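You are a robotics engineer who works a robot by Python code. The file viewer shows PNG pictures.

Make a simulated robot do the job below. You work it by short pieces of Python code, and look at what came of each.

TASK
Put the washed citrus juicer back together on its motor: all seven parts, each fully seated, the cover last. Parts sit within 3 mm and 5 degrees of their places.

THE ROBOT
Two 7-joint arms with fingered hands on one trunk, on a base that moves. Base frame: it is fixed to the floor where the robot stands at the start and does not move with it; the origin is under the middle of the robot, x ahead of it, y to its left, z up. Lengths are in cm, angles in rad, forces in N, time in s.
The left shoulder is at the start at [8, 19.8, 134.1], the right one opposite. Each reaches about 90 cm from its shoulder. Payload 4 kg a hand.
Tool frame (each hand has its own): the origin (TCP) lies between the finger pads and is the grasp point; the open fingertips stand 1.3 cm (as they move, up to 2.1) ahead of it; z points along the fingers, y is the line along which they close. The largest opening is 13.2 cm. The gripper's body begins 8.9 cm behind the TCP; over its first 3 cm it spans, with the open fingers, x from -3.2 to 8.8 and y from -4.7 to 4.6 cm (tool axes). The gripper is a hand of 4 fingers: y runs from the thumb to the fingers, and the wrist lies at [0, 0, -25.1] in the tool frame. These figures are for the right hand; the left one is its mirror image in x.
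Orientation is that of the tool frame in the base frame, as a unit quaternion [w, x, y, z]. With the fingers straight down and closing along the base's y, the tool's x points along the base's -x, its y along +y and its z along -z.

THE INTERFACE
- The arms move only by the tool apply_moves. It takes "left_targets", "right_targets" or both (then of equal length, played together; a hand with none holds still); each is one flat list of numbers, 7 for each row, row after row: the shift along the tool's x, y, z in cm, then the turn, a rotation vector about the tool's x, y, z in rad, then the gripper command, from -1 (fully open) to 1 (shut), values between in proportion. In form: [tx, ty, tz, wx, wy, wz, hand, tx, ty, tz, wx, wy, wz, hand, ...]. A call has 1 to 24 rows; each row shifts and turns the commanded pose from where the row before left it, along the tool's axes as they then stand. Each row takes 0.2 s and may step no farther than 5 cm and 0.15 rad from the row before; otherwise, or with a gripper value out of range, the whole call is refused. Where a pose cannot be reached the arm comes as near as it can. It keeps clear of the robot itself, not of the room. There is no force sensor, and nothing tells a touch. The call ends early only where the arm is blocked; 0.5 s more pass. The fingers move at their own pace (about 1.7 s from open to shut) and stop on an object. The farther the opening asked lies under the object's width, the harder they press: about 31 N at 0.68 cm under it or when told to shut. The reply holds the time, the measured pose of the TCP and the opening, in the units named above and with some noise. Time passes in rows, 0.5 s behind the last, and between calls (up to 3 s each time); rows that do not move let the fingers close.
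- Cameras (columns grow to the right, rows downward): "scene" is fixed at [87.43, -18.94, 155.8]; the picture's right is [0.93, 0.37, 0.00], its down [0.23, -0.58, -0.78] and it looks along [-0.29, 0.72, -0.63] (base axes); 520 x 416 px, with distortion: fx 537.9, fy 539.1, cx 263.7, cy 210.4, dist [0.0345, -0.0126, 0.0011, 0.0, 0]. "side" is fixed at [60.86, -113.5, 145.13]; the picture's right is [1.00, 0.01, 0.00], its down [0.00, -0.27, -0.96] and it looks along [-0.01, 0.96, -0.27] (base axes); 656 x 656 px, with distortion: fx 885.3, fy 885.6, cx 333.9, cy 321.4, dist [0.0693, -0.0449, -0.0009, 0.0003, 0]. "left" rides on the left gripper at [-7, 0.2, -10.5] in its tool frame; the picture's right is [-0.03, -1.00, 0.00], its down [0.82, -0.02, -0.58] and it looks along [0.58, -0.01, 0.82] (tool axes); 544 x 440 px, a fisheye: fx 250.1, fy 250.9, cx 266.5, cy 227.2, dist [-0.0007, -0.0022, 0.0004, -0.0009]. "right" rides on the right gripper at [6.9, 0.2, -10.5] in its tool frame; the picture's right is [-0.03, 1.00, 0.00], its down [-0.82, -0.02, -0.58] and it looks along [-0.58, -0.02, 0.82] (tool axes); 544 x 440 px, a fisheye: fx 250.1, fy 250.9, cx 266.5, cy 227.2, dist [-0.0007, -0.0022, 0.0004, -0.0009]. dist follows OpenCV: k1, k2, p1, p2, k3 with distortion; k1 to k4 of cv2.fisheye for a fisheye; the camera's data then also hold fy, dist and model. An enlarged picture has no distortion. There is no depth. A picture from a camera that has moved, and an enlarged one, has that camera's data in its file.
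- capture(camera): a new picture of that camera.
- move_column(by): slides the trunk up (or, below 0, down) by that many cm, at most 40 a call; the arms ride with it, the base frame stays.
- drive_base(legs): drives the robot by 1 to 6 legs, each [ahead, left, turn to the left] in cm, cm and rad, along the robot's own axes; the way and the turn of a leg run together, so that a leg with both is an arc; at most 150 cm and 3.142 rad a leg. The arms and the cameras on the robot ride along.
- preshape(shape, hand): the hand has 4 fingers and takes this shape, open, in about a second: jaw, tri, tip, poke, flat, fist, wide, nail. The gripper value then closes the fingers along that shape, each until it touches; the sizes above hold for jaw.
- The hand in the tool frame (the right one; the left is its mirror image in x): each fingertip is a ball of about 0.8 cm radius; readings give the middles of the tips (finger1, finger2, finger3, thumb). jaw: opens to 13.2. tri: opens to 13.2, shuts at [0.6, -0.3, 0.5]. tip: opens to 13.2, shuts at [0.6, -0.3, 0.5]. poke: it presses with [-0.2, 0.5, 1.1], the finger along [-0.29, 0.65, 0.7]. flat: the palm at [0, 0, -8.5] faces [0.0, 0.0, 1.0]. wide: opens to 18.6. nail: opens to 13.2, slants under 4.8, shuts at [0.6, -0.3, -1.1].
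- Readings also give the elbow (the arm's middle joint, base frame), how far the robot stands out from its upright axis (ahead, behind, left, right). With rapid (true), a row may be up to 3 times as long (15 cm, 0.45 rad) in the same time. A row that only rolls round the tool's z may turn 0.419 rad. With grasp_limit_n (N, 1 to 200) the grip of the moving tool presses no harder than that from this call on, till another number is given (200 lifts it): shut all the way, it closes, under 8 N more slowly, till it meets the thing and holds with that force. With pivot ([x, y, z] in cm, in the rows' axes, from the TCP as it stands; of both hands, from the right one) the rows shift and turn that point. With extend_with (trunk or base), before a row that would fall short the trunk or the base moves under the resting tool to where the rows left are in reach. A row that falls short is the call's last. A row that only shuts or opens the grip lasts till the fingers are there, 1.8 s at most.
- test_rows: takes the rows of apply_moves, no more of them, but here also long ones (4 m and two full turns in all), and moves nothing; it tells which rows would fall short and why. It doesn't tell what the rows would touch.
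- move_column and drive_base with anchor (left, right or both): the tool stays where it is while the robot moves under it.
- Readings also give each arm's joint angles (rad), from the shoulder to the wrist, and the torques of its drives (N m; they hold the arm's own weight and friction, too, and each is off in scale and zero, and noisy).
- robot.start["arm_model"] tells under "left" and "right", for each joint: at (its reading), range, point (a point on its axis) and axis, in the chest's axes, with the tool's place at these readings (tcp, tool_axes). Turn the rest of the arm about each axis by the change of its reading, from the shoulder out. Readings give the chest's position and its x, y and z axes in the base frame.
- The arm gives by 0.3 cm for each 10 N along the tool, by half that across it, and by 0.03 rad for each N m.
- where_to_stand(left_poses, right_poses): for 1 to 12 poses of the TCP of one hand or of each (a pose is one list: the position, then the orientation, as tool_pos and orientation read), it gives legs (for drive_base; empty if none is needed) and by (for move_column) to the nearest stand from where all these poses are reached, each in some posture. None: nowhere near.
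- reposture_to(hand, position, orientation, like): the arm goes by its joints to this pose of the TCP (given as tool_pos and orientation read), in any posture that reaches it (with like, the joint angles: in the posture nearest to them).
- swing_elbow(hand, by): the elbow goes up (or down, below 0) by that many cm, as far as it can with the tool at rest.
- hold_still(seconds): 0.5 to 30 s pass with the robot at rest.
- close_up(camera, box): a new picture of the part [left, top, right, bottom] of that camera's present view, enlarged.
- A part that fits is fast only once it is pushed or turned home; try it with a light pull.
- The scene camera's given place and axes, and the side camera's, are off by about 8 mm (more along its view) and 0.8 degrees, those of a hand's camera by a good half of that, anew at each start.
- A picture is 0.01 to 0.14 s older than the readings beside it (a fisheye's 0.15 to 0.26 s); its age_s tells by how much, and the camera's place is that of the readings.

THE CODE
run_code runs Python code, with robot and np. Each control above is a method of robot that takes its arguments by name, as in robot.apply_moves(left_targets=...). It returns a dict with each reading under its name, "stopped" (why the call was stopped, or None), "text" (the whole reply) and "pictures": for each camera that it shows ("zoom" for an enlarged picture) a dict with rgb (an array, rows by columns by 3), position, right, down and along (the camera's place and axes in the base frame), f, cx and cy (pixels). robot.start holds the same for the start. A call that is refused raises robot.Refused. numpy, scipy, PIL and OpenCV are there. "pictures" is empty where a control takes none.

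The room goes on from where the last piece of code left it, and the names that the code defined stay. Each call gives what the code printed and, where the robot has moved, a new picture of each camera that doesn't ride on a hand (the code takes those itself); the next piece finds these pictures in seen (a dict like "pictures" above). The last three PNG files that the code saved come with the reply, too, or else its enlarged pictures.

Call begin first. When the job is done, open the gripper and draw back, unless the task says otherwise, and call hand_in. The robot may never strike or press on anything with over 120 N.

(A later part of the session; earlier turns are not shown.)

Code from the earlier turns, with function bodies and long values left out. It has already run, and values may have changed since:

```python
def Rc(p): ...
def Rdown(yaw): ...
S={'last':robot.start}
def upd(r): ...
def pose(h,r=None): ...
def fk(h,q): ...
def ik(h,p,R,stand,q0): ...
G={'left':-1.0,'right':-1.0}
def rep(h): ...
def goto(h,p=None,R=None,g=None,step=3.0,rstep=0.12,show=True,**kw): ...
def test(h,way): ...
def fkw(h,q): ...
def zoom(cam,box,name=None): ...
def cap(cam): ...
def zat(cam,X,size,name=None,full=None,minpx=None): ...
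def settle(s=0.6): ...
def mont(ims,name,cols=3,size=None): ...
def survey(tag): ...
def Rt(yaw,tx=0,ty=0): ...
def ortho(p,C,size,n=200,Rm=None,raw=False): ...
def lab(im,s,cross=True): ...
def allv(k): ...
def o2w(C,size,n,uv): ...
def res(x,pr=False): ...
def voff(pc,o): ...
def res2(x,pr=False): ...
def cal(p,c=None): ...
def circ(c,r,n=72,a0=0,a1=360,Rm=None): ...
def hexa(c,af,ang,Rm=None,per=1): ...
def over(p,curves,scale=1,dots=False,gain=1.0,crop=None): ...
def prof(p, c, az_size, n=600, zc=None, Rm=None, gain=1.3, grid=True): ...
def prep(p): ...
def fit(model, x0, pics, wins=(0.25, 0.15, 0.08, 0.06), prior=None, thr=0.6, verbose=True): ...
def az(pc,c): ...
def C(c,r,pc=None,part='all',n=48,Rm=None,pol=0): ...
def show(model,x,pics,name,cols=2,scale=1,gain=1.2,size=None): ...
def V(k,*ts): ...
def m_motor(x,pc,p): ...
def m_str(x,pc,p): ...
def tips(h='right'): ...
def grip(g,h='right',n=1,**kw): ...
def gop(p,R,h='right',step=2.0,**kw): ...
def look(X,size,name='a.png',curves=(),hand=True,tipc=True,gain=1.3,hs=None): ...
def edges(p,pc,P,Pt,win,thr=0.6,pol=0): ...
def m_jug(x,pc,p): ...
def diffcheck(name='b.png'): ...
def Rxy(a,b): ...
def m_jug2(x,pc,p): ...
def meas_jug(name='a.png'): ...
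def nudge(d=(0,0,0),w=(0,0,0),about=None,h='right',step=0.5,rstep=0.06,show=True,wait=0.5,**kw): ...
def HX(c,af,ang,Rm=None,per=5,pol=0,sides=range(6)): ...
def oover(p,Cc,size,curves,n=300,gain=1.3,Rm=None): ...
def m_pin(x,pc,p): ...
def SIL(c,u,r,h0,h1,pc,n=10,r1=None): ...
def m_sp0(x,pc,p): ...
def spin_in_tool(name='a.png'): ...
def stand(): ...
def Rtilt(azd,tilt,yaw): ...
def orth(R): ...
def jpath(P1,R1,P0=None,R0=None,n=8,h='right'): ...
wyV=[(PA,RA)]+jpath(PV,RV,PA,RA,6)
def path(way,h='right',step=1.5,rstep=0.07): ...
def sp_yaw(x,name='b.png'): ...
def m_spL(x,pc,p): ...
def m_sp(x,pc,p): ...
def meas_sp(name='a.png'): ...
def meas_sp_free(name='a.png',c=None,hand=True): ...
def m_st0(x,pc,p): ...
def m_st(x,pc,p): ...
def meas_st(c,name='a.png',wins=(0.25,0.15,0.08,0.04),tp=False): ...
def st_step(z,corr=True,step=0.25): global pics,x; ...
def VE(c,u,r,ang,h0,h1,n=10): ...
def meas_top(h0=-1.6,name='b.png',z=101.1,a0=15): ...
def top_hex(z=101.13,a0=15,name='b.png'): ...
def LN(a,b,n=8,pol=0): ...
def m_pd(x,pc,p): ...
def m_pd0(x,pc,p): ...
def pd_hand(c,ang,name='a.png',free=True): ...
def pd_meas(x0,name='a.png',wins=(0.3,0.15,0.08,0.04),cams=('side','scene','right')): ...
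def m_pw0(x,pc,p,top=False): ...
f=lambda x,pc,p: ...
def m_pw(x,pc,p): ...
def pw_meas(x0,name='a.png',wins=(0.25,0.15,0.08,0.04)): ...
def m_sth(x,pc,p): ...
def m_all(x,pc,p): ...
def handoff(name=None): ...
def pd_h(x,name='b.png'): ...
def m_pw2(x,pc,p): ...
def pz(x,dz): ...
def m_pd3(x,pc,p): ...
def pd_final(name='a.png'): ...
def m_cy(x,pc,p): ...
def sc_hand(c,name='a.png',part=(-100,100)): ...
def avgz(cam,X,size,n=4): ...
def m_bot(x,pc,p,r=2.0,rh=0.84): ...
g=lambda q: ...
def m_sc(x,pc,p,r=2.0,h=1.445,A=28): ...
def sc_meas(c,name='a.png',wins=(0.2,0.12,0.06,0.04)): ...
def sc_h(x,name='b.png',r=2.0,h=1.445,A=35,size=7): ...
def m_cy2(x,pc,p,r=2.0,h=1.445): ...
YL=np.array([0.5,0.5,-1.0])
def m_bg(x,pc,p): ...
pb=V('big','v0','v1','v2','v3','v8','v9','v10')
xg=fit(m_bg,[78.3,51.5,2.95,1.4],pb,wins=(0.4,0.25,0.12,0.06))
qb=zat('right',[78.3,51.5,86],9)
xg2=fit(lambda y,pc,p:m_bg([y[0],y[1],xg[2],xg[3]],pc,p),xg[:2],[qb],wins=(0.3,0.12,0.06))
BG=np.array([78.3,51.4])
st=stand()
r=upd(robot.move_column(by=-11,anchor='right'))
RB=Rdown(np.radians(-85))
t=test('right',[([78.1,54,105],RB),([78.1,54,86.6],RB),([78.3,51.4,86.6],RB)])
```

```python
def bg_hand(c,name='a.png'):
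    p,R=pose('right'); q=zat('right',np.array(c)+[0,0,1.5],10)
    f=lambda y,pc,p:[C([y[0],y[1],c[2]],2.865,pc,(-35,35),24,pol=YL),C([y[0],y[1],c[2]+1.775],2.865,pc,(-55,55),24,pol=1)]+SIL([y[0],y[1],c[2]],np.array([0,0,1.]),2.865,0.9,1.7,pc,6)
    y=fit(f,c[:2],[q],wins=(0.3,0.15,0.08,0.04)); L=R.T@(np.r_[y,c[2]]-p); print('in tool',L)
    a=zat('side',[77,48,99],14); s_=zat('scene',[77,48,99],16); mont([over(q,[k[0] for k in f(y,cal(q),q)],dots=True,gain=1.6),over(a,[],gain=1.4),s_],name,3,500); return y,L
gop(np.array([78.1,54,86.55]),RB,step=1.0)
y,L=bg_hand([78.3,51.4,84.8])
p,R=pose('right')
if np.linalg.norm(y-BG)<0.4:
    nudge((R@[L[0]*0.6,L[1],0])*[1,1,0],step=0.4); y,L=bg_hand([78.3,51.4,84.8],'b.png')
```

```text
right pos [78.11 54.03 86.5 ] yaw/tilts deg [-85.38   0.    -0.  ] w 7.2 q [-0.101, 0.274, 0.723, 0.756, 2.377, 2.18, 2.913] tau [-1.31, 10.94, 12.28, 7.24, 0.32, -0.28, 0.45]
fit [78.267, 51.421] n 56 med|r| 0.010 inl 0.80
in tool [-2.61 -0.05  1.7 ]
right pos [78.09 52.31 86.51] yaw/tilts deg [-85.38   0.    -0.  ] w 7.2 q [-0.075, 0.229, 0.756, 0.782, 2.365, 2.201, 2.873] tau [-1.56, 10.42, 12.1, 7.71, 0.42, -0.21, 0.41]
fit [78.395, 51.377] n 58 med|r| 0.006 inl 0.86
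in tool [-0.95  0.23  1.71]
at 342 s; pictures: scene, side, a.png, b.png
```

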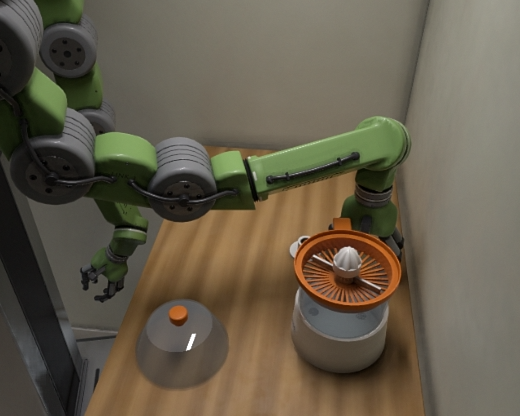

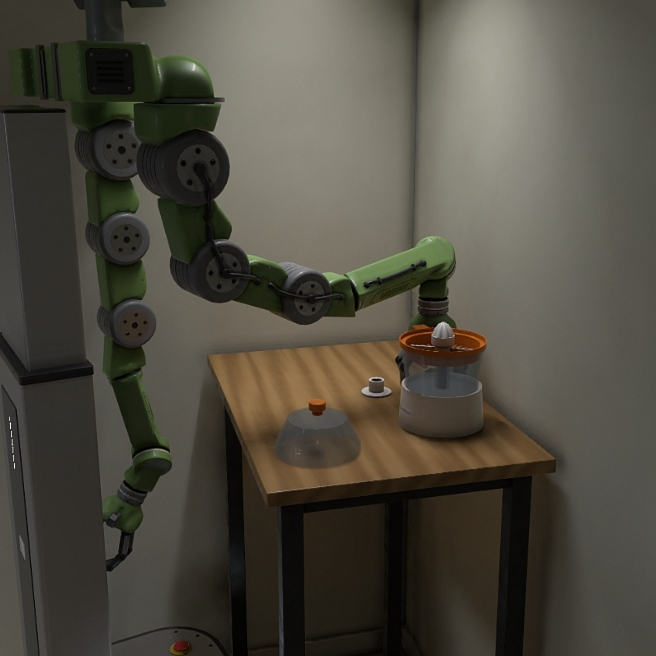

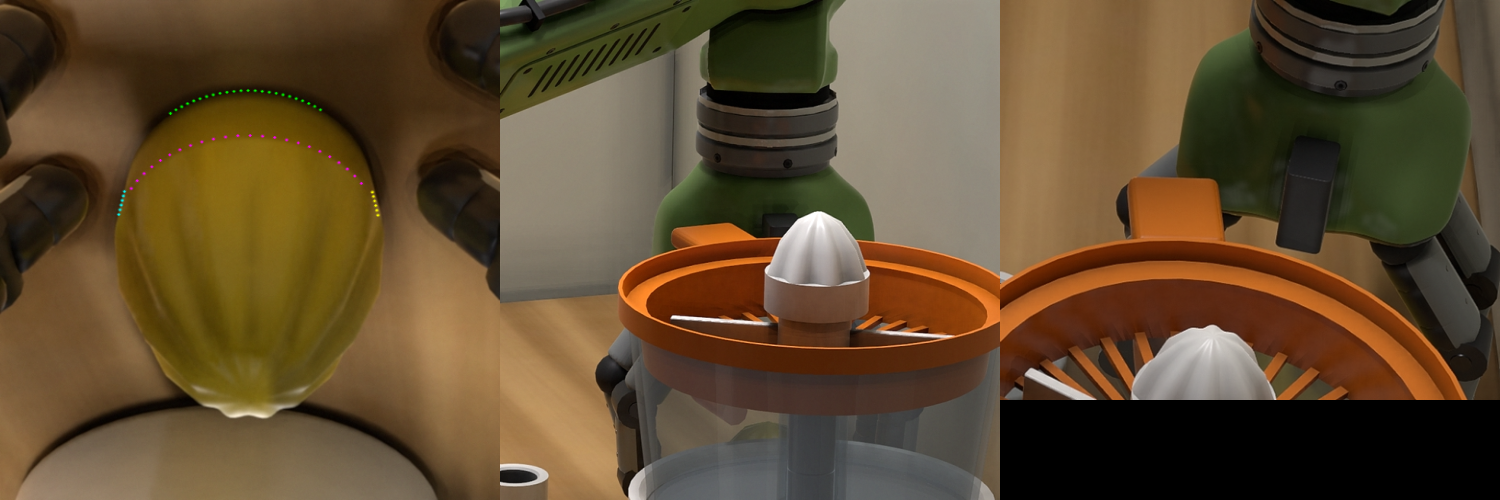

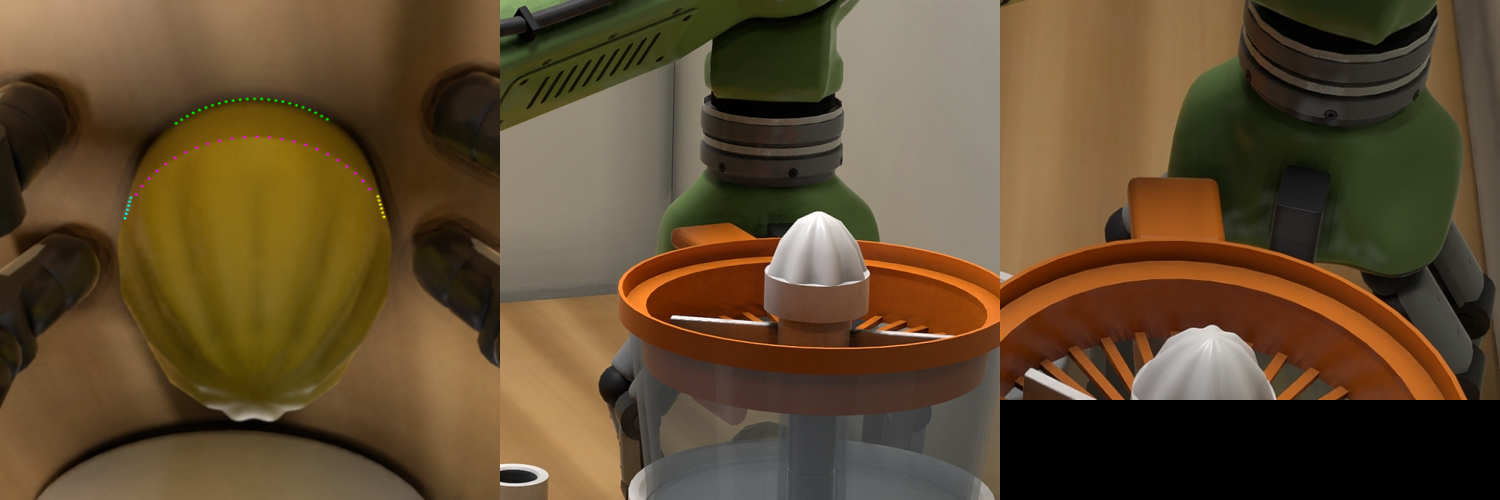

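```python
p,R=pose('right'); nudge((R@[-0.8,0.2,0])*[1,1,0],step=0.3); y,L=bg_hand([78.3,51.4,84.8])
if np.linalg.norm(L[:2])<0.35:
    grip(1.0,grasp_limit_n=10); settle(1.0); print(S['last']['right_gripper_width'],S['last']['right_fingertips'])
    nudge([0,0.3,1.0],step=0.4,show=False); nudge([-0.3,3,0.5],step=0.7)
    p,R=pose('right'); y,L=bg_hand(p+R@[0,0.1,1.7],'b.png')
```

```text
right pos [78.42 51.6  86.5 ] yaw/tilts deg [-85.38   0.    -0.  ] w 7.21 q [-0.059, 0.22, 0.759, 0.785, 2.363, 2.203, 2.857] tau [-1.2, 9.92, 12.85, 7.14, 0.47, -0.31, 0.36]
fit [78.37, 51.457] n 60 med|r| 0.009 inl 0.93
in tool [-0.14 -0.06  1.7 ]
w 4.29 tips [[1.82, 2.68, 0.52], [-1.79, 3.12, 0.43], [-1.74, -3.16, 0.49], [1.88, -2.67, 0.51]]
4.12 [[1.8, 2.52, 0.41], [-1.79, 3.12, 0.43], [-1.74, -3.16, 0.49], [1.95, -2.36, 0.36]]
right pos [78.11 55.03 88.13] yaw/tilts deg [-85.54   0.    -0.  ] w 4.13 q [-0.115, 0.304, 0.728, 0.749, 2.351, 2.224, 2.901] tau [-1.02, 10.95, 12.44, 6.59, 0.4, -0.22, 0.34]
fit [78.168, 54.756] n 51 med|r| 0.008 inl 0.86
in tool [-0.28  0.04  1.7 ]
at 350 s; pictures: scene, side, a.png, b.png
```

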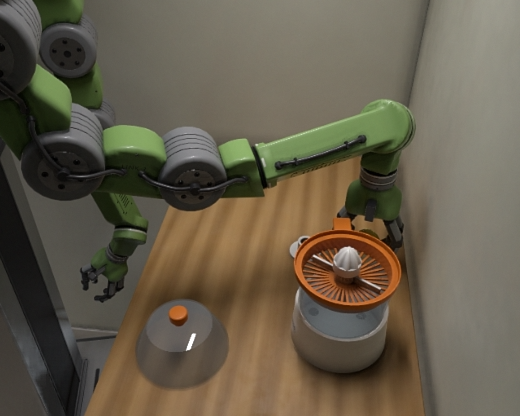

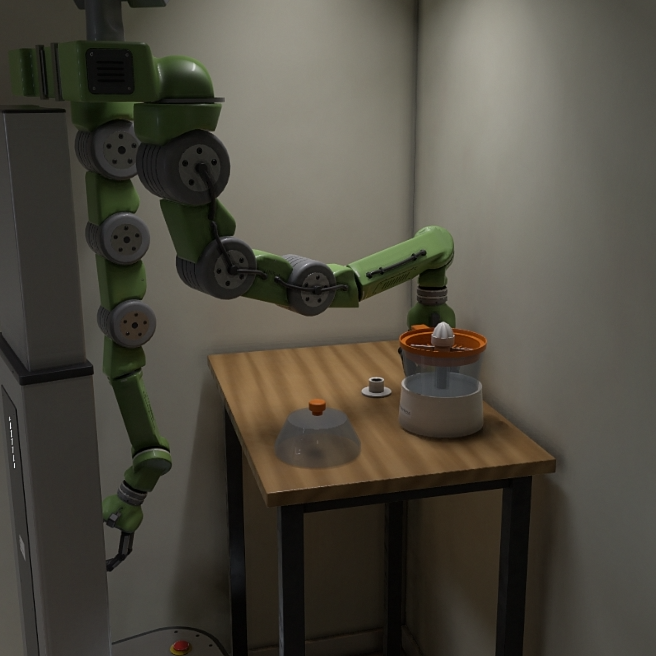

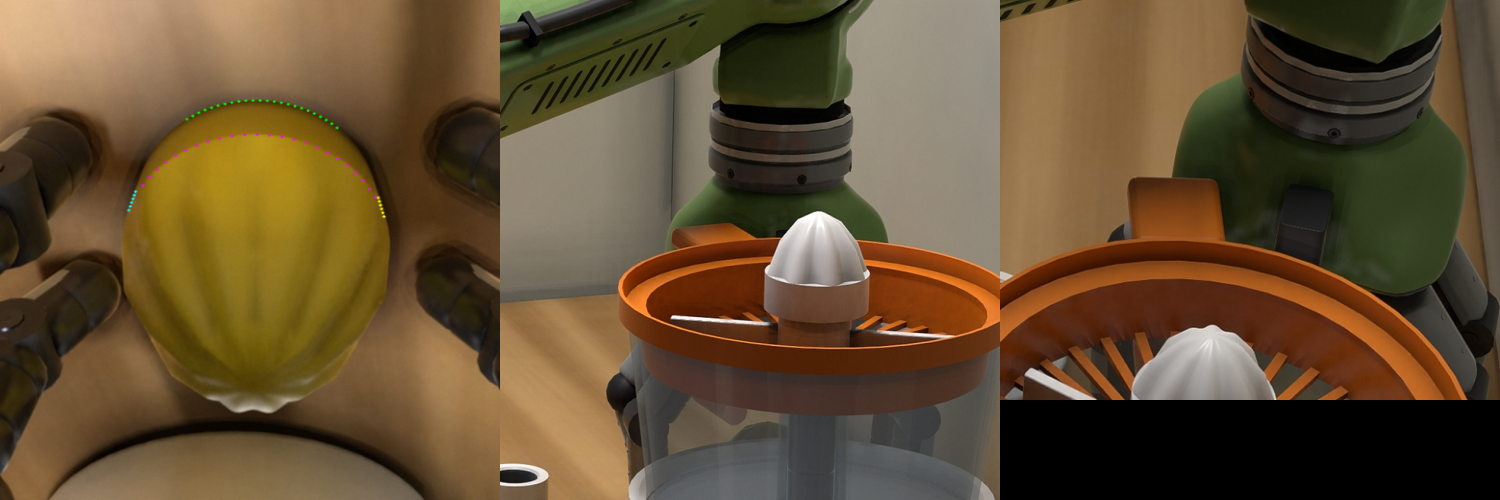

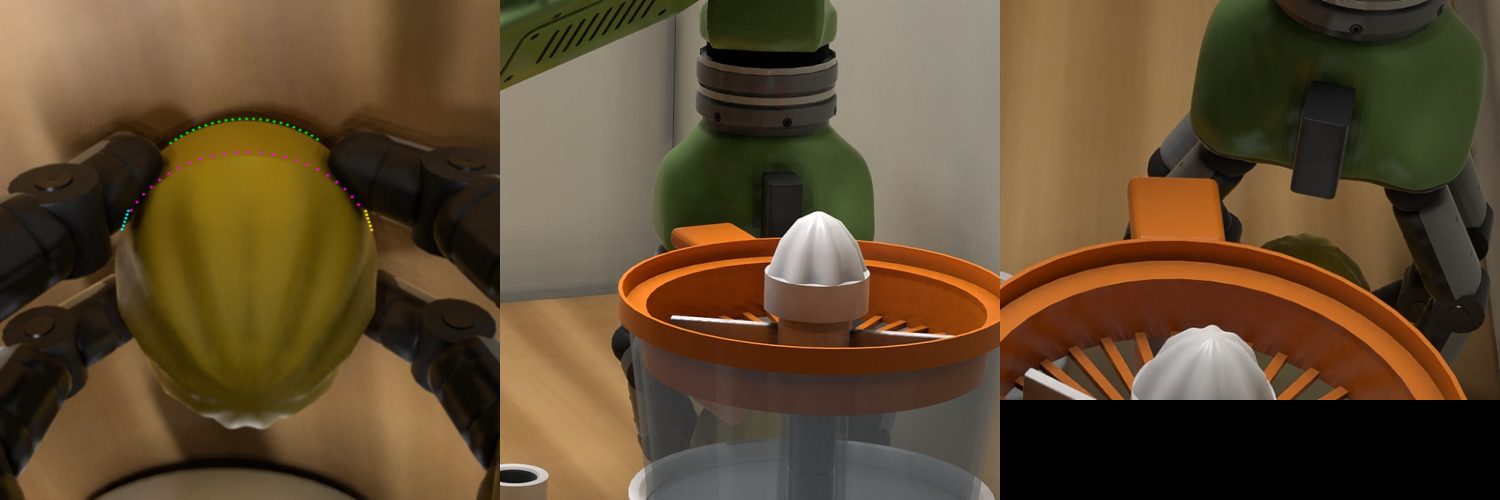

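```python
path([([77,56,106],RB),([74,56,107],Rdown(np.radians(-30)))],step=1.5,rstep=0.08)
r=upd(robot.move_column(by=11,anchor='right')); print(r['chest position'],r['stopped']); rep('right')
t=test('right',wyV)
if 'every row' in t['text']:
    path(wyV)
    p,R=pose('right'); b=p+R@[-0.28,0.04,1.7]
    a=avgz('side',b,8,3); s_=avgz('scene',b,8,3)
    g=lambda q:(255*np.clip(ortho(q,b,8,500,Rm=Rc(q)@np.diag([1,-1,-1]))/170,0,1)**0.7).astype(np.uint8)
    mont([g(a),g(s_),oover(a,b,8,[],n=500,gain=2.0,Rm=R)],'a.png',3)
```

```text
right pos [ 73.9   55.95 106.8 ] yaw/tilts deg [-29.91   0.11   0.03] w 3.96 q [-0.178, 0.251, 1.525, 0.218, 2.032, 2.658, 1.674] tau [-1.13, 10.1, 12.31, 6.79, 0.41, -0.26, 0.35]
[19.47, 37.73, 143.1] None
right pos [ 74.    55.78 106.75] yaw/tilts deg [-30.02   0.13   0.39] w 3.97 q [-0.175, 0.103, 1.234, 0.548, 2.238, 2.4, 1.873] tau [-1.14, 10.36, 13.3, 7.59, 0.34, -0.15, 0.26]
every row is in reach
right fingertips at the last pose, as now bent (base frame): [[65.4, 28.6, 109.7], [68.5, 30.3, 109.1], [69.4, 28.3, 115.0], [65.9, 27.0, 114.3]]
right pos [ 67.02  28.98 112.15] yaw/tilts deg [  8.75 -22.67 -68.42] w 4.01 q [-0.375, -0.74, 1.517, 0.895, 0.674, 2.793, 0.4] tau [-1.05, 4.89, 11.43, 6.38, -1.14, -1.43, 0.39]
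at 366 s; pictures: scene, side, a.png
```

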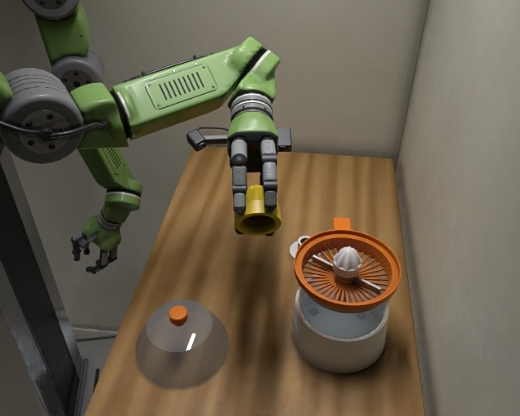

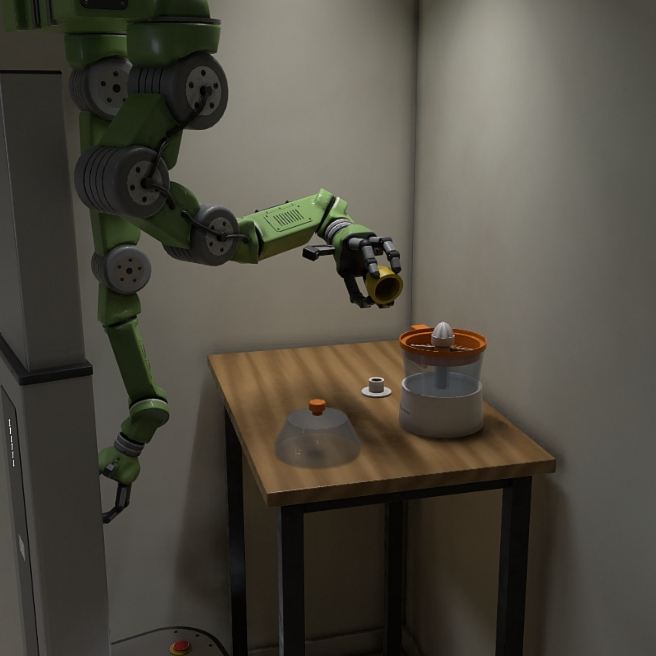

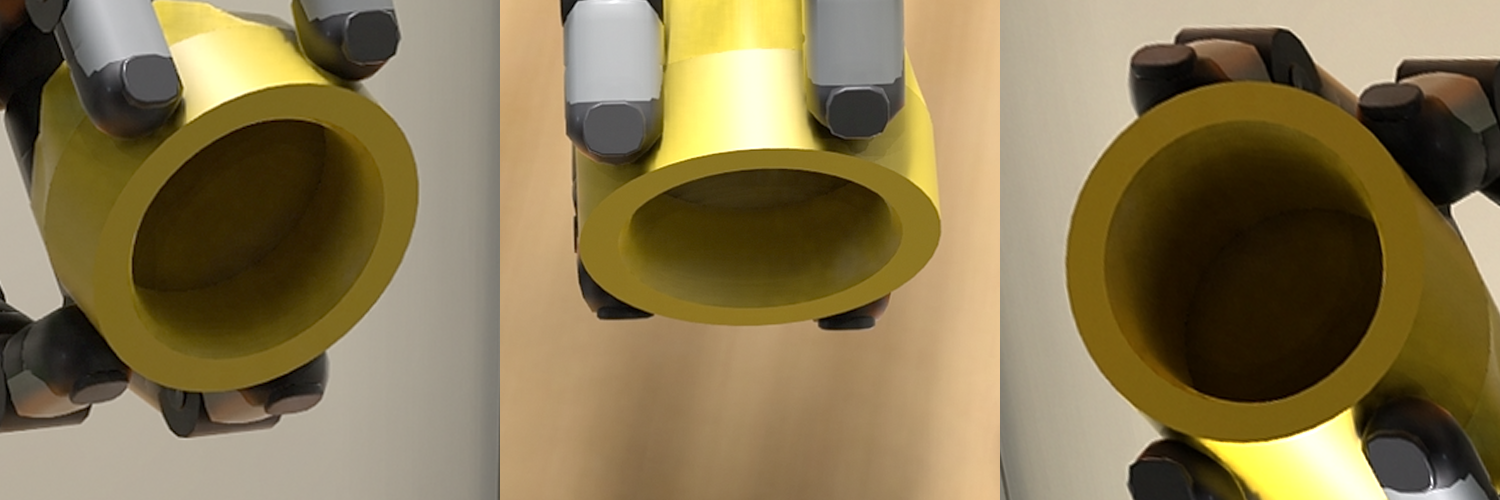

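```python
xb=fit(lambda y,pc,q:m_bot(y,pc,q,y[5],y[6]),list(b+R@[-0.1,0,0])+[0,0,2.87,2.26],[a,s_],wins=(0.3,0.15,0.08,0.04)); BGB=R.T@(xb[:3]-p); BGT=Rxy(xb[3],xb[4]); print('in tool',BGB,np.degrees(xb[3:5]))
path(wyV[::-1][1:])
R=Rdown(np.radians(4))@BGT.T; AXC=np.array([78.37,36.37]); tg=np.array([AXC[0],AXC[1],104.6])-R@BGB
wy=[([70,44,108.5],Rdown(np.radians(12))),([tg[0],tg[1],108],R)]
t=test('right',wy)
RBG=xb[5]
def bg_meas(c,name='a.png',wins=(0.2,0.12,0.06,0.04)):
    p,R=pose('right'); pics=[zat(k,np.array(c)+[0,0,0.5],10) for k in ('side','scene')]
    f=lambda y,pc,q:m_sc(list(y)+[0,0],pc,q,RBG,1.775,19)
    x=fit(f,c,pics,wins=wins); show(f,x,pics,name,2,gain=1.4,size=600); print('in tool',R.T@(x[:3]-p),'err',x[:2]-AXC); return x,pics
if 'every row' in t['text']:
    path(wy,step=2); gop(tg,R,step=0.7)
    p,R=pose('right'); x,pics=bg_meas(p+R@BGB); y=sc_h(x,r=RBG,h=1.775,A=28,size=9)
```

```text
fit [68.042, 27.772, 111.68, -0.002, -0.018, 2.902, 2.276] n 142 med|r| 0.006 inl 0.97
in tool [-0.44 -0.07  1.59] [-0.13 -1.03]
right pos [ 66.2   49.01 106.98] yaw/tilts deg [19.92  0.23 -0.04] w 3.99 q [-0.171, -0.405, 1.452, 0.969, 1.986, 2.71, 0.75] tau [-1.09, 5.29, 11.42, 7.41, 0.41, -0.26, 0.42]
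every row is in reach
right fingertips at the last pose, as now bent (base frame): [[75.9, 38.8, 107.6], [79.5, 39.7, 107.6], [79.9, 33.4, 107.5], [76.2, 33.9, 107.6]]
right pos [ 78.    36.4  108.09] yaw/tilts deg [ 4.13  0.67 -0.37] w 4.0 q [0.234, -0.175, 1.433, 0.709, 2.066, 2.611, 0.707] tau [-1.41, 7.89, 12.96, 7.15, 0.23, -0.28, 0.33]
right pos [ 77.92  36.5  106.11] yaw/tilts deg [4.01 0.92 0.08] w 4.0 q [0.236, -0.164, 1.353, 0.756, 2.114, 2.562, 0.747] tau [-1.15, 8.21, 12.52, 7.66, 0.31, -0.19, 0.32]
fit [78.443, 36.451, 104.572] n 87 med|r| 0.006 inl 0.90
in tool [-0.54 -0.09  1.53] err [0.07 0.08]
fit [78.393, 36.477, 100.717] n 132 med|r| 0.018 inl 0.66
fit [78.462, 36.5] n 68 med|r| 0.009 inl 0.99
at 376 s; pictures: scene, side, a.png, b.png
```

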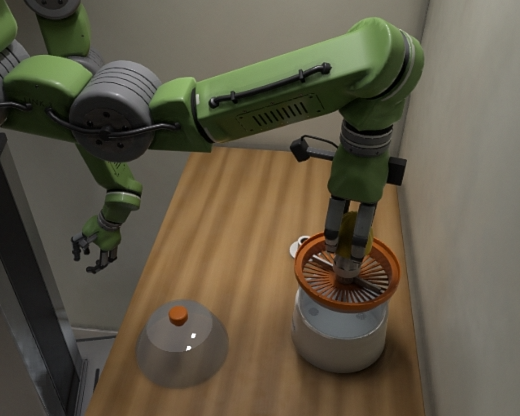

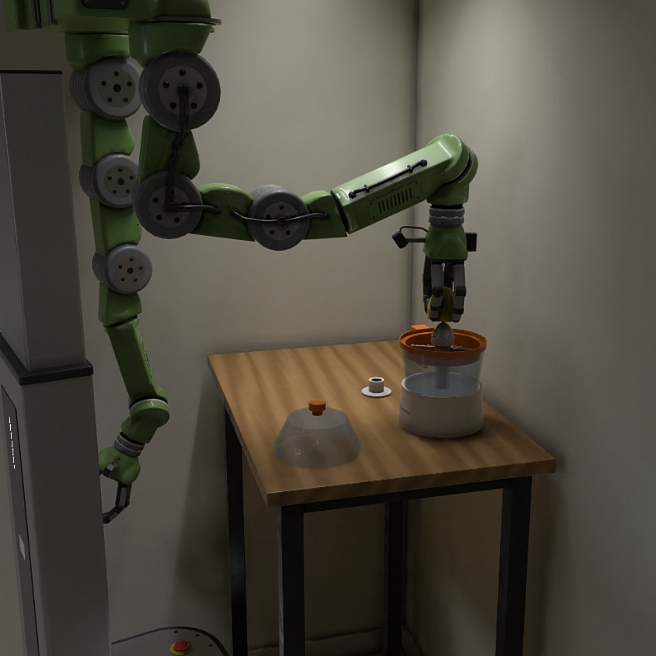

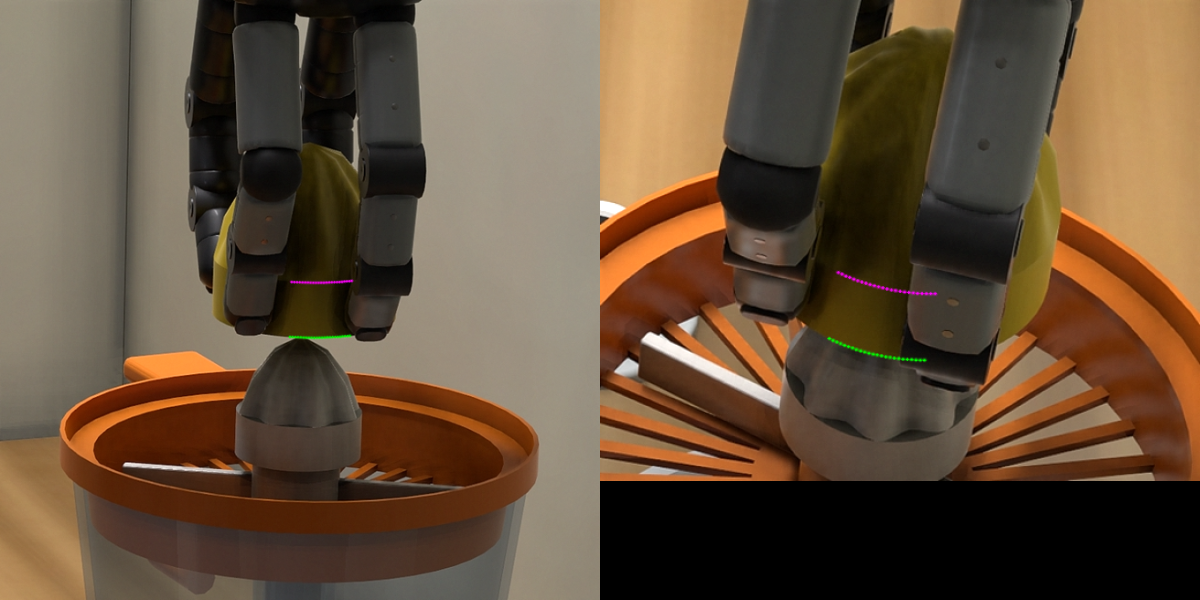

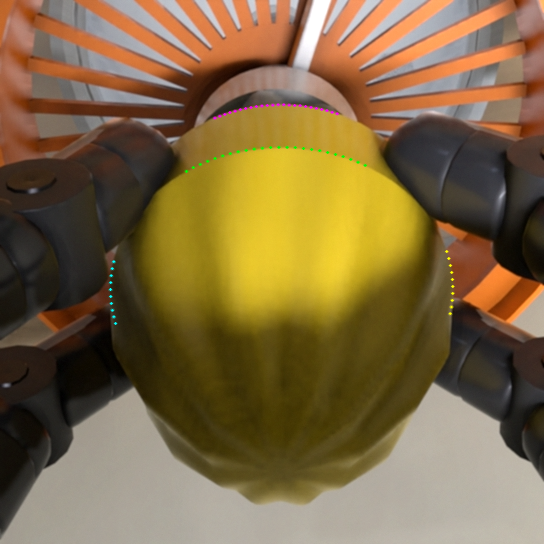

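```python
d=np.r_[AXC-(x[:2]+y)/2,102.0-x[2]]; nudge(d,step=0.4); x,pics=bg_meas(x+d)
d=np.r_[(AXC-x[:2])*0.7,100.9-x[2]]; nudge(d,step=0.2); x,pics=bg_meas(x+d)
for i in range(8):
    z0=x[2]; d=np.r_[(AXC-x[:2])*0.4,-0.25]; nudge(d,step=0.1); x,pics=bg_meas(x+d*0.6)
    if z0-x[2]<0.13: break
```

```text
right pos [ 77.98  36.32 103.54] yaw/tilts deg [4.01 0.92 0.08] w 4.0 q [0.239, -0.168, 1.262, 0.815, 2.171, 2.491, 0.799] tau [-1.06, 7.44, 12.47, 6.99, 0.19, -0.05, 0.32]
fit [78.345, 36.279, 101.977] n 92 med|r| 0.007 inl 0.85
in tool [-0.39 -0.07  1.56] err [-0.03 -0.09]
right pos [ 78.05  36.36 102.31] yaw/tilts deg [ 4.01  1.37 -0.05] w 4.0 q [0.237, -0.145, 1.216, 0.815, 2.19, 2.463, 0.822] tau [-1.8, 8.35, 12.53, 7.25, 0.32, -0.26, 0.25]
fit [78.502, 36.371, 100.883] n 92 med|r| 0.008 inl 0.89
in tool [-0.49 -0.02  1.42] err [0.13 0.  ]
right pos [ 77.91  36.34 102.19] yaw/tilts deg [ 4.01  1.37 -0.05] w 4.0 q [0.237, -0.154, 1.215, 0.824, 2.194, 2.459, 0.824] tau [-1.45, 8.45, 11.7, 7.13, 0.41, -0.33, 0.4]
fit [78.323, 36.288, 100.667] n 91 med|r| 0.013 inl 0.88
in tool [-0.44 -0.08  1.51] err [-0.05 -0.08]
right pos [ 77.91  36.45 102.04] yaw/tilts deg [ 4.01  1.49 -0.05] w 4.0 q [0.237, -0.148, 1.206, 0.826, 2.199, 2.452, 0.829] tau [-2.1, 8.23, 13.25, 6.7, 0.3, -0.12, 0.49]
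fit [78.374, 36.312, 100.482] n 92 med|r| 0.010 inl 0.88
in tool [-0.49 -0.17  1.55] err [ 0.   -0.06]
right pos [ 77.88  36.5  101.86] yaw/tilts deg [ 4.01  1.49 -0.05] w 4.0 q [0.236, -0.147, 1.194, 0.831, 2.204, 2.443, 0.838] tau [-1.65, 7.76, 12.54, 7.13, 0.34, -0.29, 0.38]
fit [78.402, 36.394, 100.18] n 89 med|r| 0.009 inl 0.93
in tool [-0.56 -0.14  1.67] err [0.03 0.02]
right pos [ 77.94  36.44 101.53] yaw/tilts deg [ 4.13  1.37 -0.16] w 4.0 q [0.236, -0.145, 1.189, 0.833, 2.21, 2.438, 0.841] tau [-0.04, 8.06, 12.06, 6.73, 0.34, -0.23, 0.38]
fit [78.438, 36.381, 100.012] n 92 med|r| 0.007 inl 0.89
in tool [-0.53 -0.09  1.51] err [0.07 0.01]
right pos [ 77.93  36.51 101.48] yaw/tilts deg [ 4.13  1.26 -0.16] w 4.01 q [0.236, -0.148, 1.183, 0.838, 2.213, 2.433, 0.846] tau [-1.53, 6.56, 10.21, 6.53, 0.43, -0.16, 0.31]
fit [78.335, 36.375, 99.904] n 92 med|r| 0.009 inl 0.86
in tool [-0.43 -0.16  1.57] err [-0.04  0.  ]
at 388 s; pictures: scene, side, a.png
```

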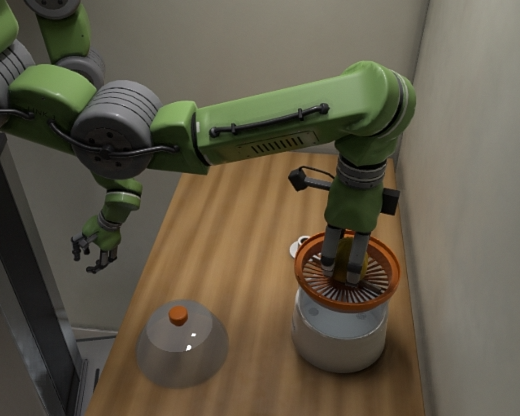

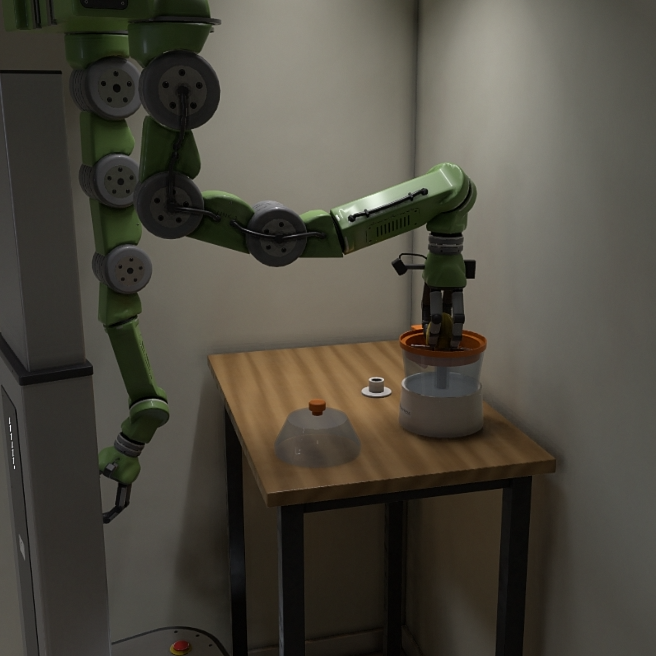

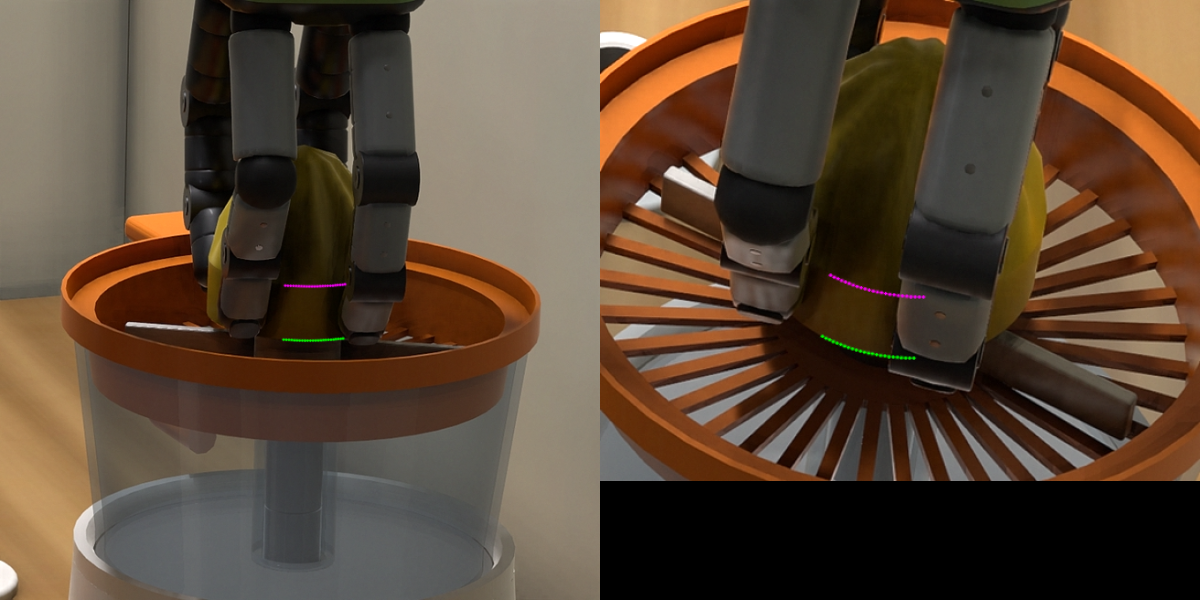

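```python
nudge([0,0,0.1],show=False,wait=0)
grip(-0.15); settle(0.5)
nudge([0,0,7],step=0.8,show=False)
goto('right',[68,48,108],Rdown(np.radians(10)),step=2); settle()
ps=[zat(k,[78.35,36.4,101.5],11) for k in ('side','scene')]
f=lambda x,pc,p:m_cy2(x,pc,p,2.9,1.775)
xBG=fit(f,[78.35,36.4,99.9,0,0],ps,wins=(0.2,0.12,0.06,0.04)); show(f,xBG,ps,'a.png',2,size=560)
pc_=[zat('side',[56.6,24.5,89],19),zat('scene',[56.6,24.5,88],20)]
mont([prof(pc_[0],[56.62,24.52,89],18,800,gain=1.6),ortho(pc_[1],[56.62,24.52,84.8],20,800)],'b.png',2)
```

```text
w 7.49 tips [[1.76, 4.49, 0.52], [-1.84, 4.67, 0.53], [-1.88, -4.64, 0.41], [1.91, -4.48, 0.49]]
right pos [ 68.11  47.9  107.98] yaw/tilts deg [10.1  -0.33  0.14] w 7.48 q [-0.12, -0.38, 1.496, 0.901, 1.997, 2.693, 0.888] tau [-1.31, 6.39, 11.78, 7.11, 0.42, -0.4, 0.44]
fit [78.374, 36.338, 99.917, -0.007, -0.001] n 140 med|r| 0.008 inl 0.92
at 395 s; pictures: scene, side, a.png, b.png
```

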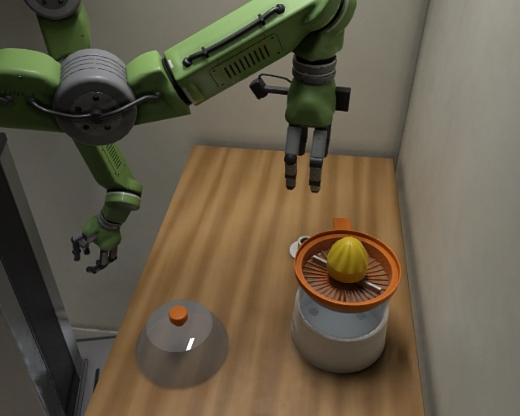

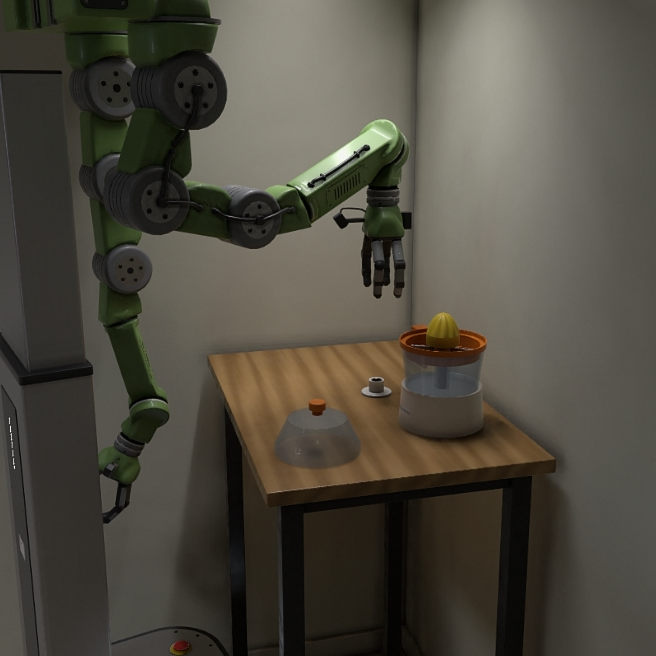

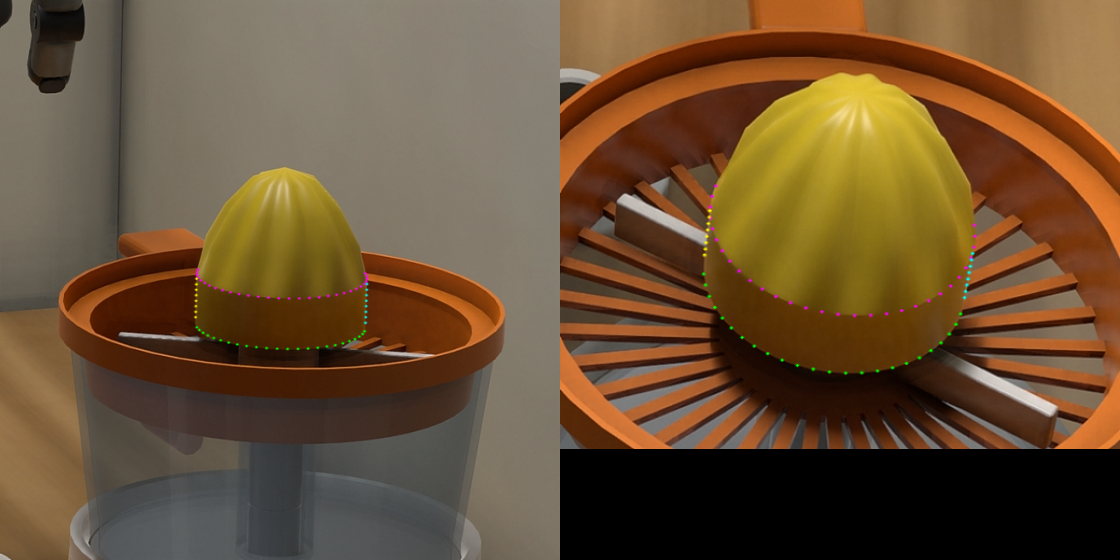

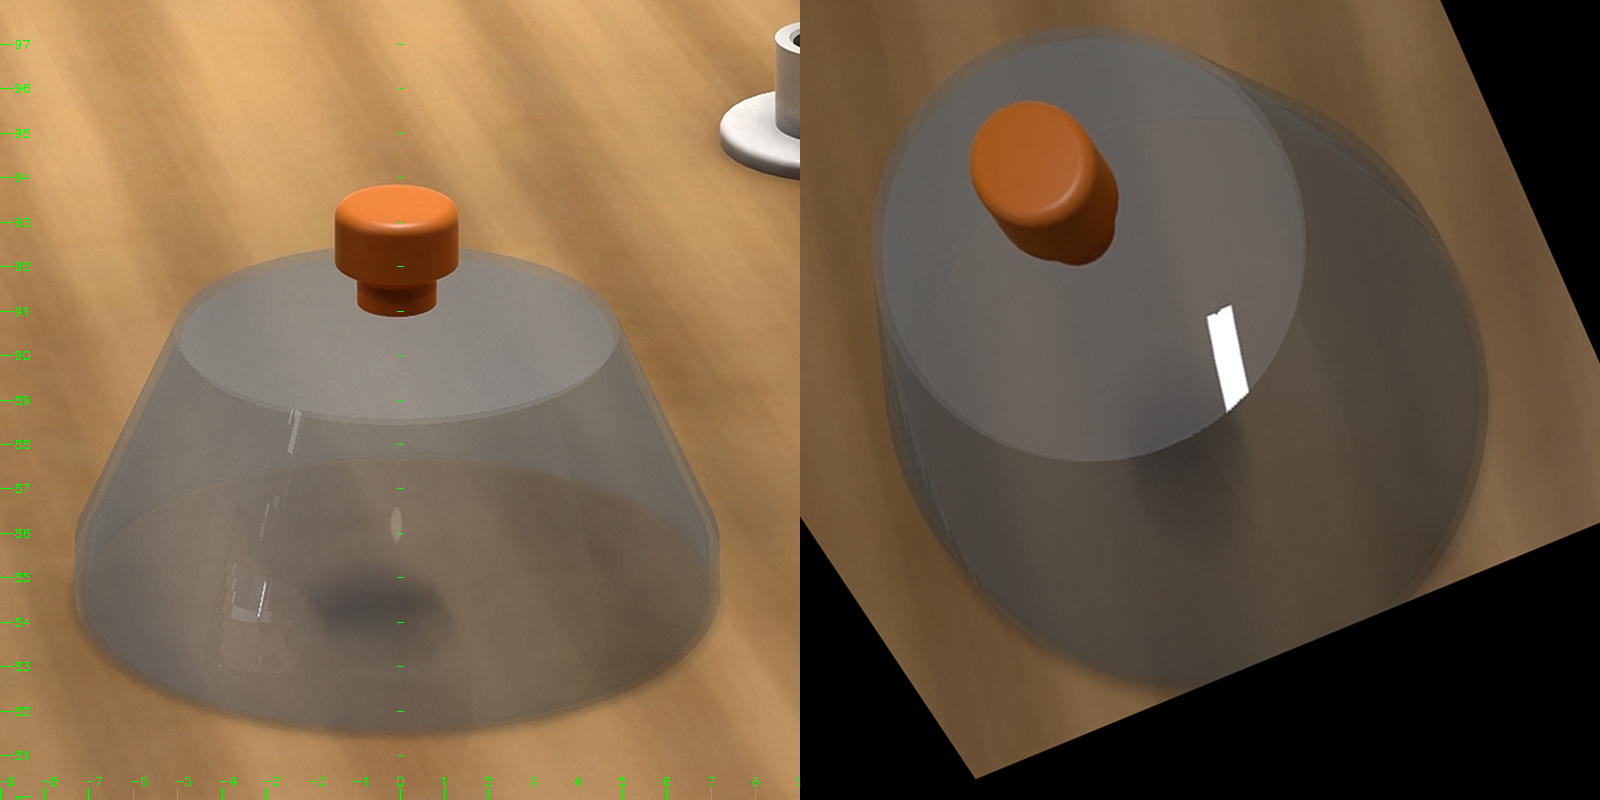

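```python
def m_cv0(x,pc,p):
    c=np.array(x[:3]); Rm=Rxy(x[3],x[4]); u=Rm[:,2]   # c = centre of the cover's foot
    ro,ht,rt,rk,hk0,rs,hs=x[5:12]
    return [C(c,ro,pc,(-80,80),50,Rm),C(c+u*ht,rt,pc,(-75,75),40,Rm),C(c+u*hk0,rk,pc,(-40,40),10,Rm)]+SIL(c,u,ro,0.2,1.0,pc,6)+SIL(c,u,rk,hk0+0.2,hk0+0.9,pc,6)
pc_=[zat('side',[56.6,24.5,88],19),zat('scene',[56.6,24.5,87],24)]
xv=fit(m_cv0,[56.55,24.5,84.8,0,0,7.25,5.75,5.0,1.39,7.25,0.9,6.4],pc_,wins=(0.25,0.15,0.08,0.04),prior=[1,1,0.1,0.003,0.003]+[1]*7); show(m_cv0,xv,pc_,'a.png',2,size=560)
st=stand(); q0=np.array([0.3,-0.3,1.2,1.0,2.0,2.6,0.5])
for back in (0,9,13,16):
    s2_=(st[0]-back*np.cos(st[2]),st[1]-back*np.sin(st[2]),st[2],143); print('back',back)
    for P in ([56.6,24.5,93.2],[56.6,24.5,103],[63,28,111],[68,31,115],[78.4,36.4,115],[78.4,36.4,108]):
        q,e,pts=ik('right',P,Rdown(np.radians(4)),s2_,q0); print('   ',P,q,round(e,2))
```

```text
fit [56.575, 24.546, 84.791, 0.001, -0.002, 7.257, 5.651, 4.921, 1.378, 7.303, 0.9, 6.4] n 255 med|r| 0.008 inl 0.91
back 0
    [56.6, 24.5, 93.2] [ 0.51 -0.92  0.91  1.77  2.36  2.2   0.73] 0.0
    [56.6, 24.5, 103] [ 0.51 -1.07  1.22  1.84  2.03  2.66  0.4 ] 0.0
    [63, 28, 111] [ 0.38 -1.04  1.66  1.48  1.84  2.86  0.34] 1.48
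    [68, 31, 115] [ 0.31 -0.78  1.66  1.27  1.84  2.86  0.41] 4.21
    [78.4, 36.4, 115] [ 0.24 -0.09  1.6   0.54  1.84  2.86  0.48] 0.0
    [78.4, 36.4, 108] [ 0.24 -0.1   1.26  0.87  1.95  2.74  0.59] 0.0
back 9
    [56.6, 24.5, 93.2] [ 0.36 -0.65  0.96  1.49  2.32  2.27  0.84] 0.0
    [56.6, 24.5, 103] [ 0.36 -0.78  1.31  1.48  2.    2.69  0.52] 0.0
    [63, 28, 111] [ 0.29 -0.59  1.66  1.    1.84  2.86  0.43] 0.6
    [68, 31, 115] [ 0.24 -0.23  1.66  0.65  1.84  2.86  0.48] 1.08
    [78.4, 36.4, 115] [0.2  0.43 1.04 0.57 1.92 2.78 0.6 ] 0.0
    [78.4, 36.4, 108] [0.2  0.38 0.83 0.74 2.11 2.56 0.79] 0.0
back 13
    [56.6, 24.5, 93.2] [ 0.31 -0.52  0.96  1.36  2.32  2.27  0.88] 0.0
    [56.6, 24.5, 103] [ 0.31 -0.62  1.3   1.33  2.    2.69  0.57] 0.0
    [63, 28, 111] [ 0.26 -0.37  1.6   0.82  1.87  2.83  0.49] 0.0
    [68, 31, 115] [ 0.22 -0.02  1.53  0.54  1.84  2.86  0.5 ] 0.0
    [78.4, 36.4, 115] [0.18 0.67 0.75 0.58 2.03 2.65 0.72] 0.0
    [78.4, 36.4, 108] [0.18 0.61 0.63 0.64 2.23 2.41 0.92] 0.0
back 16
    [56.6, 24.5, 93.2] [ 0.29 -0.41  0.94  1.26  2.33  2.26  0.92] 0.0
    [56.6, 24.5, 103] [ 0.29 -0.49  1.26  1.23  2.01  2.67  0.6 ] 0.0
    [63, 28, 111] [ 0.24 -0.2   1.48  0.76  1.88  2.82  0.52] 0.0
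    [68, 31, 115] [0.21 0.15 1.36 0.54 1.86 2.85 0.53] 0.0
    [78.4, 36.4, 115] [0.18 0.87 0.52 0.54 2.15 2.5  0.85] 0.0
    [78.4, 36.4, 108] [0.18 0.81 0.44 0.55 2.32 2.26 1.02] 0.0
at 395 s; pictures: a.png
```

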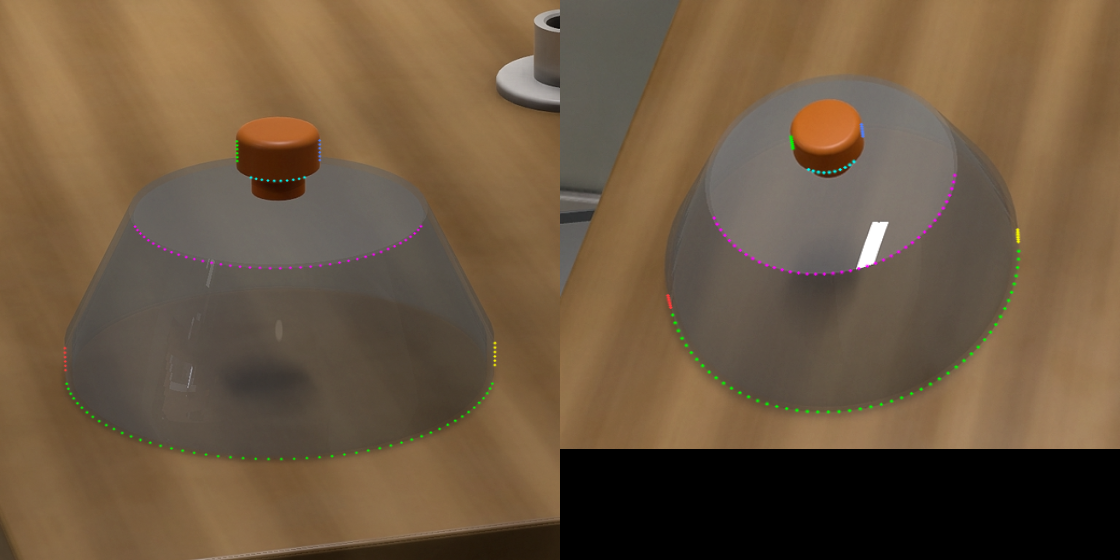

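```python
r=upd(robot.drive_base(legs=[[-15,0,0]])); print(r['robot x, y, heading'],r['stopped']); rep('right')
G['right']=0.35; R=Rdown(np.radians(4))
wy=[([xv[0],xv[1],104],R),([xv[0],xv[1],93.2],R),([xv[0],xv[1],104],R),([62,27.5,111],R),([67,30.5,115.3],R),([78.4,36.4,115.3],R),([78.4,36.4,108],R)]
t=test('right',wy)
def kn_hand(c,name='a.png'):
    p,R=pose('right'); q=zat('right',c,7)
    f=lambda y,pc,p:[C([y[0],y[1],c[2]-1.35],1.378,pc,(-50,50),20)]+SIL([y[0],y[1],c[2]],np.array([0,0,1.]),1.378,-1.1,-0.4,pc,8)
    y=fit(f,c[:2],[q],wins=(0.3,0.15,0.08,0.04)); L=R.T@(np.r_[y,c[2]]-p); print('in tool',L)
    a=zat('side',c,14); mont([over(q,[k[0] for k in f(y,cal(q),q)],dots=True,gain=1.3),over(a,[circ(t,0.8,Rm=Rc(a)) for t in tips()],gain=1.5)],name,2,480); return y,L
if 'every row' in t['text']:
    gop(np.array([xv[0],xv[1],104]),R); gop(np.array([xv[0],xv[1],96]),R,step=1.2)
    KN=np.array([xv[0],xv[1],93.45]); y,L=kn_hand(KN)
```

```text
[6.66, 30.23, 0.523] None
right pos [ 55.1   40.68 108.09] yaw/tilts deg [10.21 -0.22  0.13] w 7.48 q [-0.12, -0.382, 1.496, 0.901, 1.998, 2.693, 0.887] tau [-1.1, 6.98, 11.4, 6.98, 0.37, -0.31, 0.28]
every row is in reach
right fingertips at the last pose, as now bent (base frame): [[76.5, 41.0, 107.4], [80.1, 41.2, 107.4], [80.7, 32.1, 107.4], [77.0, 31.8, 107.4]]
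right pos [ 56.67  24.45 104.11] yaw/tilts deg [3.9  0.   0.11] w 4.28 q [0.3, -0.661, 1.471, 1.155, 2.098, 2.574, 0.675] tau [-1.51, 4.76, 11.86, 7.19, 0.29, -0.25, 0.3]
right pos [56.59 24.45 95.85] yaw/tilts deg [3.9  0.   0.11] w 4.28 q [0.3, -0.571, 1.173, 1.215, 2.309, 2.288, 0.887] tau [-1.29, 4.6, 10.46, 7.08, 0.31, -0.3, 0.32]
fit [56.601, 24.464] n 36 med|r| 0.005 inl 1.00
in tool [-0.01  0.01  2.4 ]
at 405 s; pictures: scene, side, a.png
```

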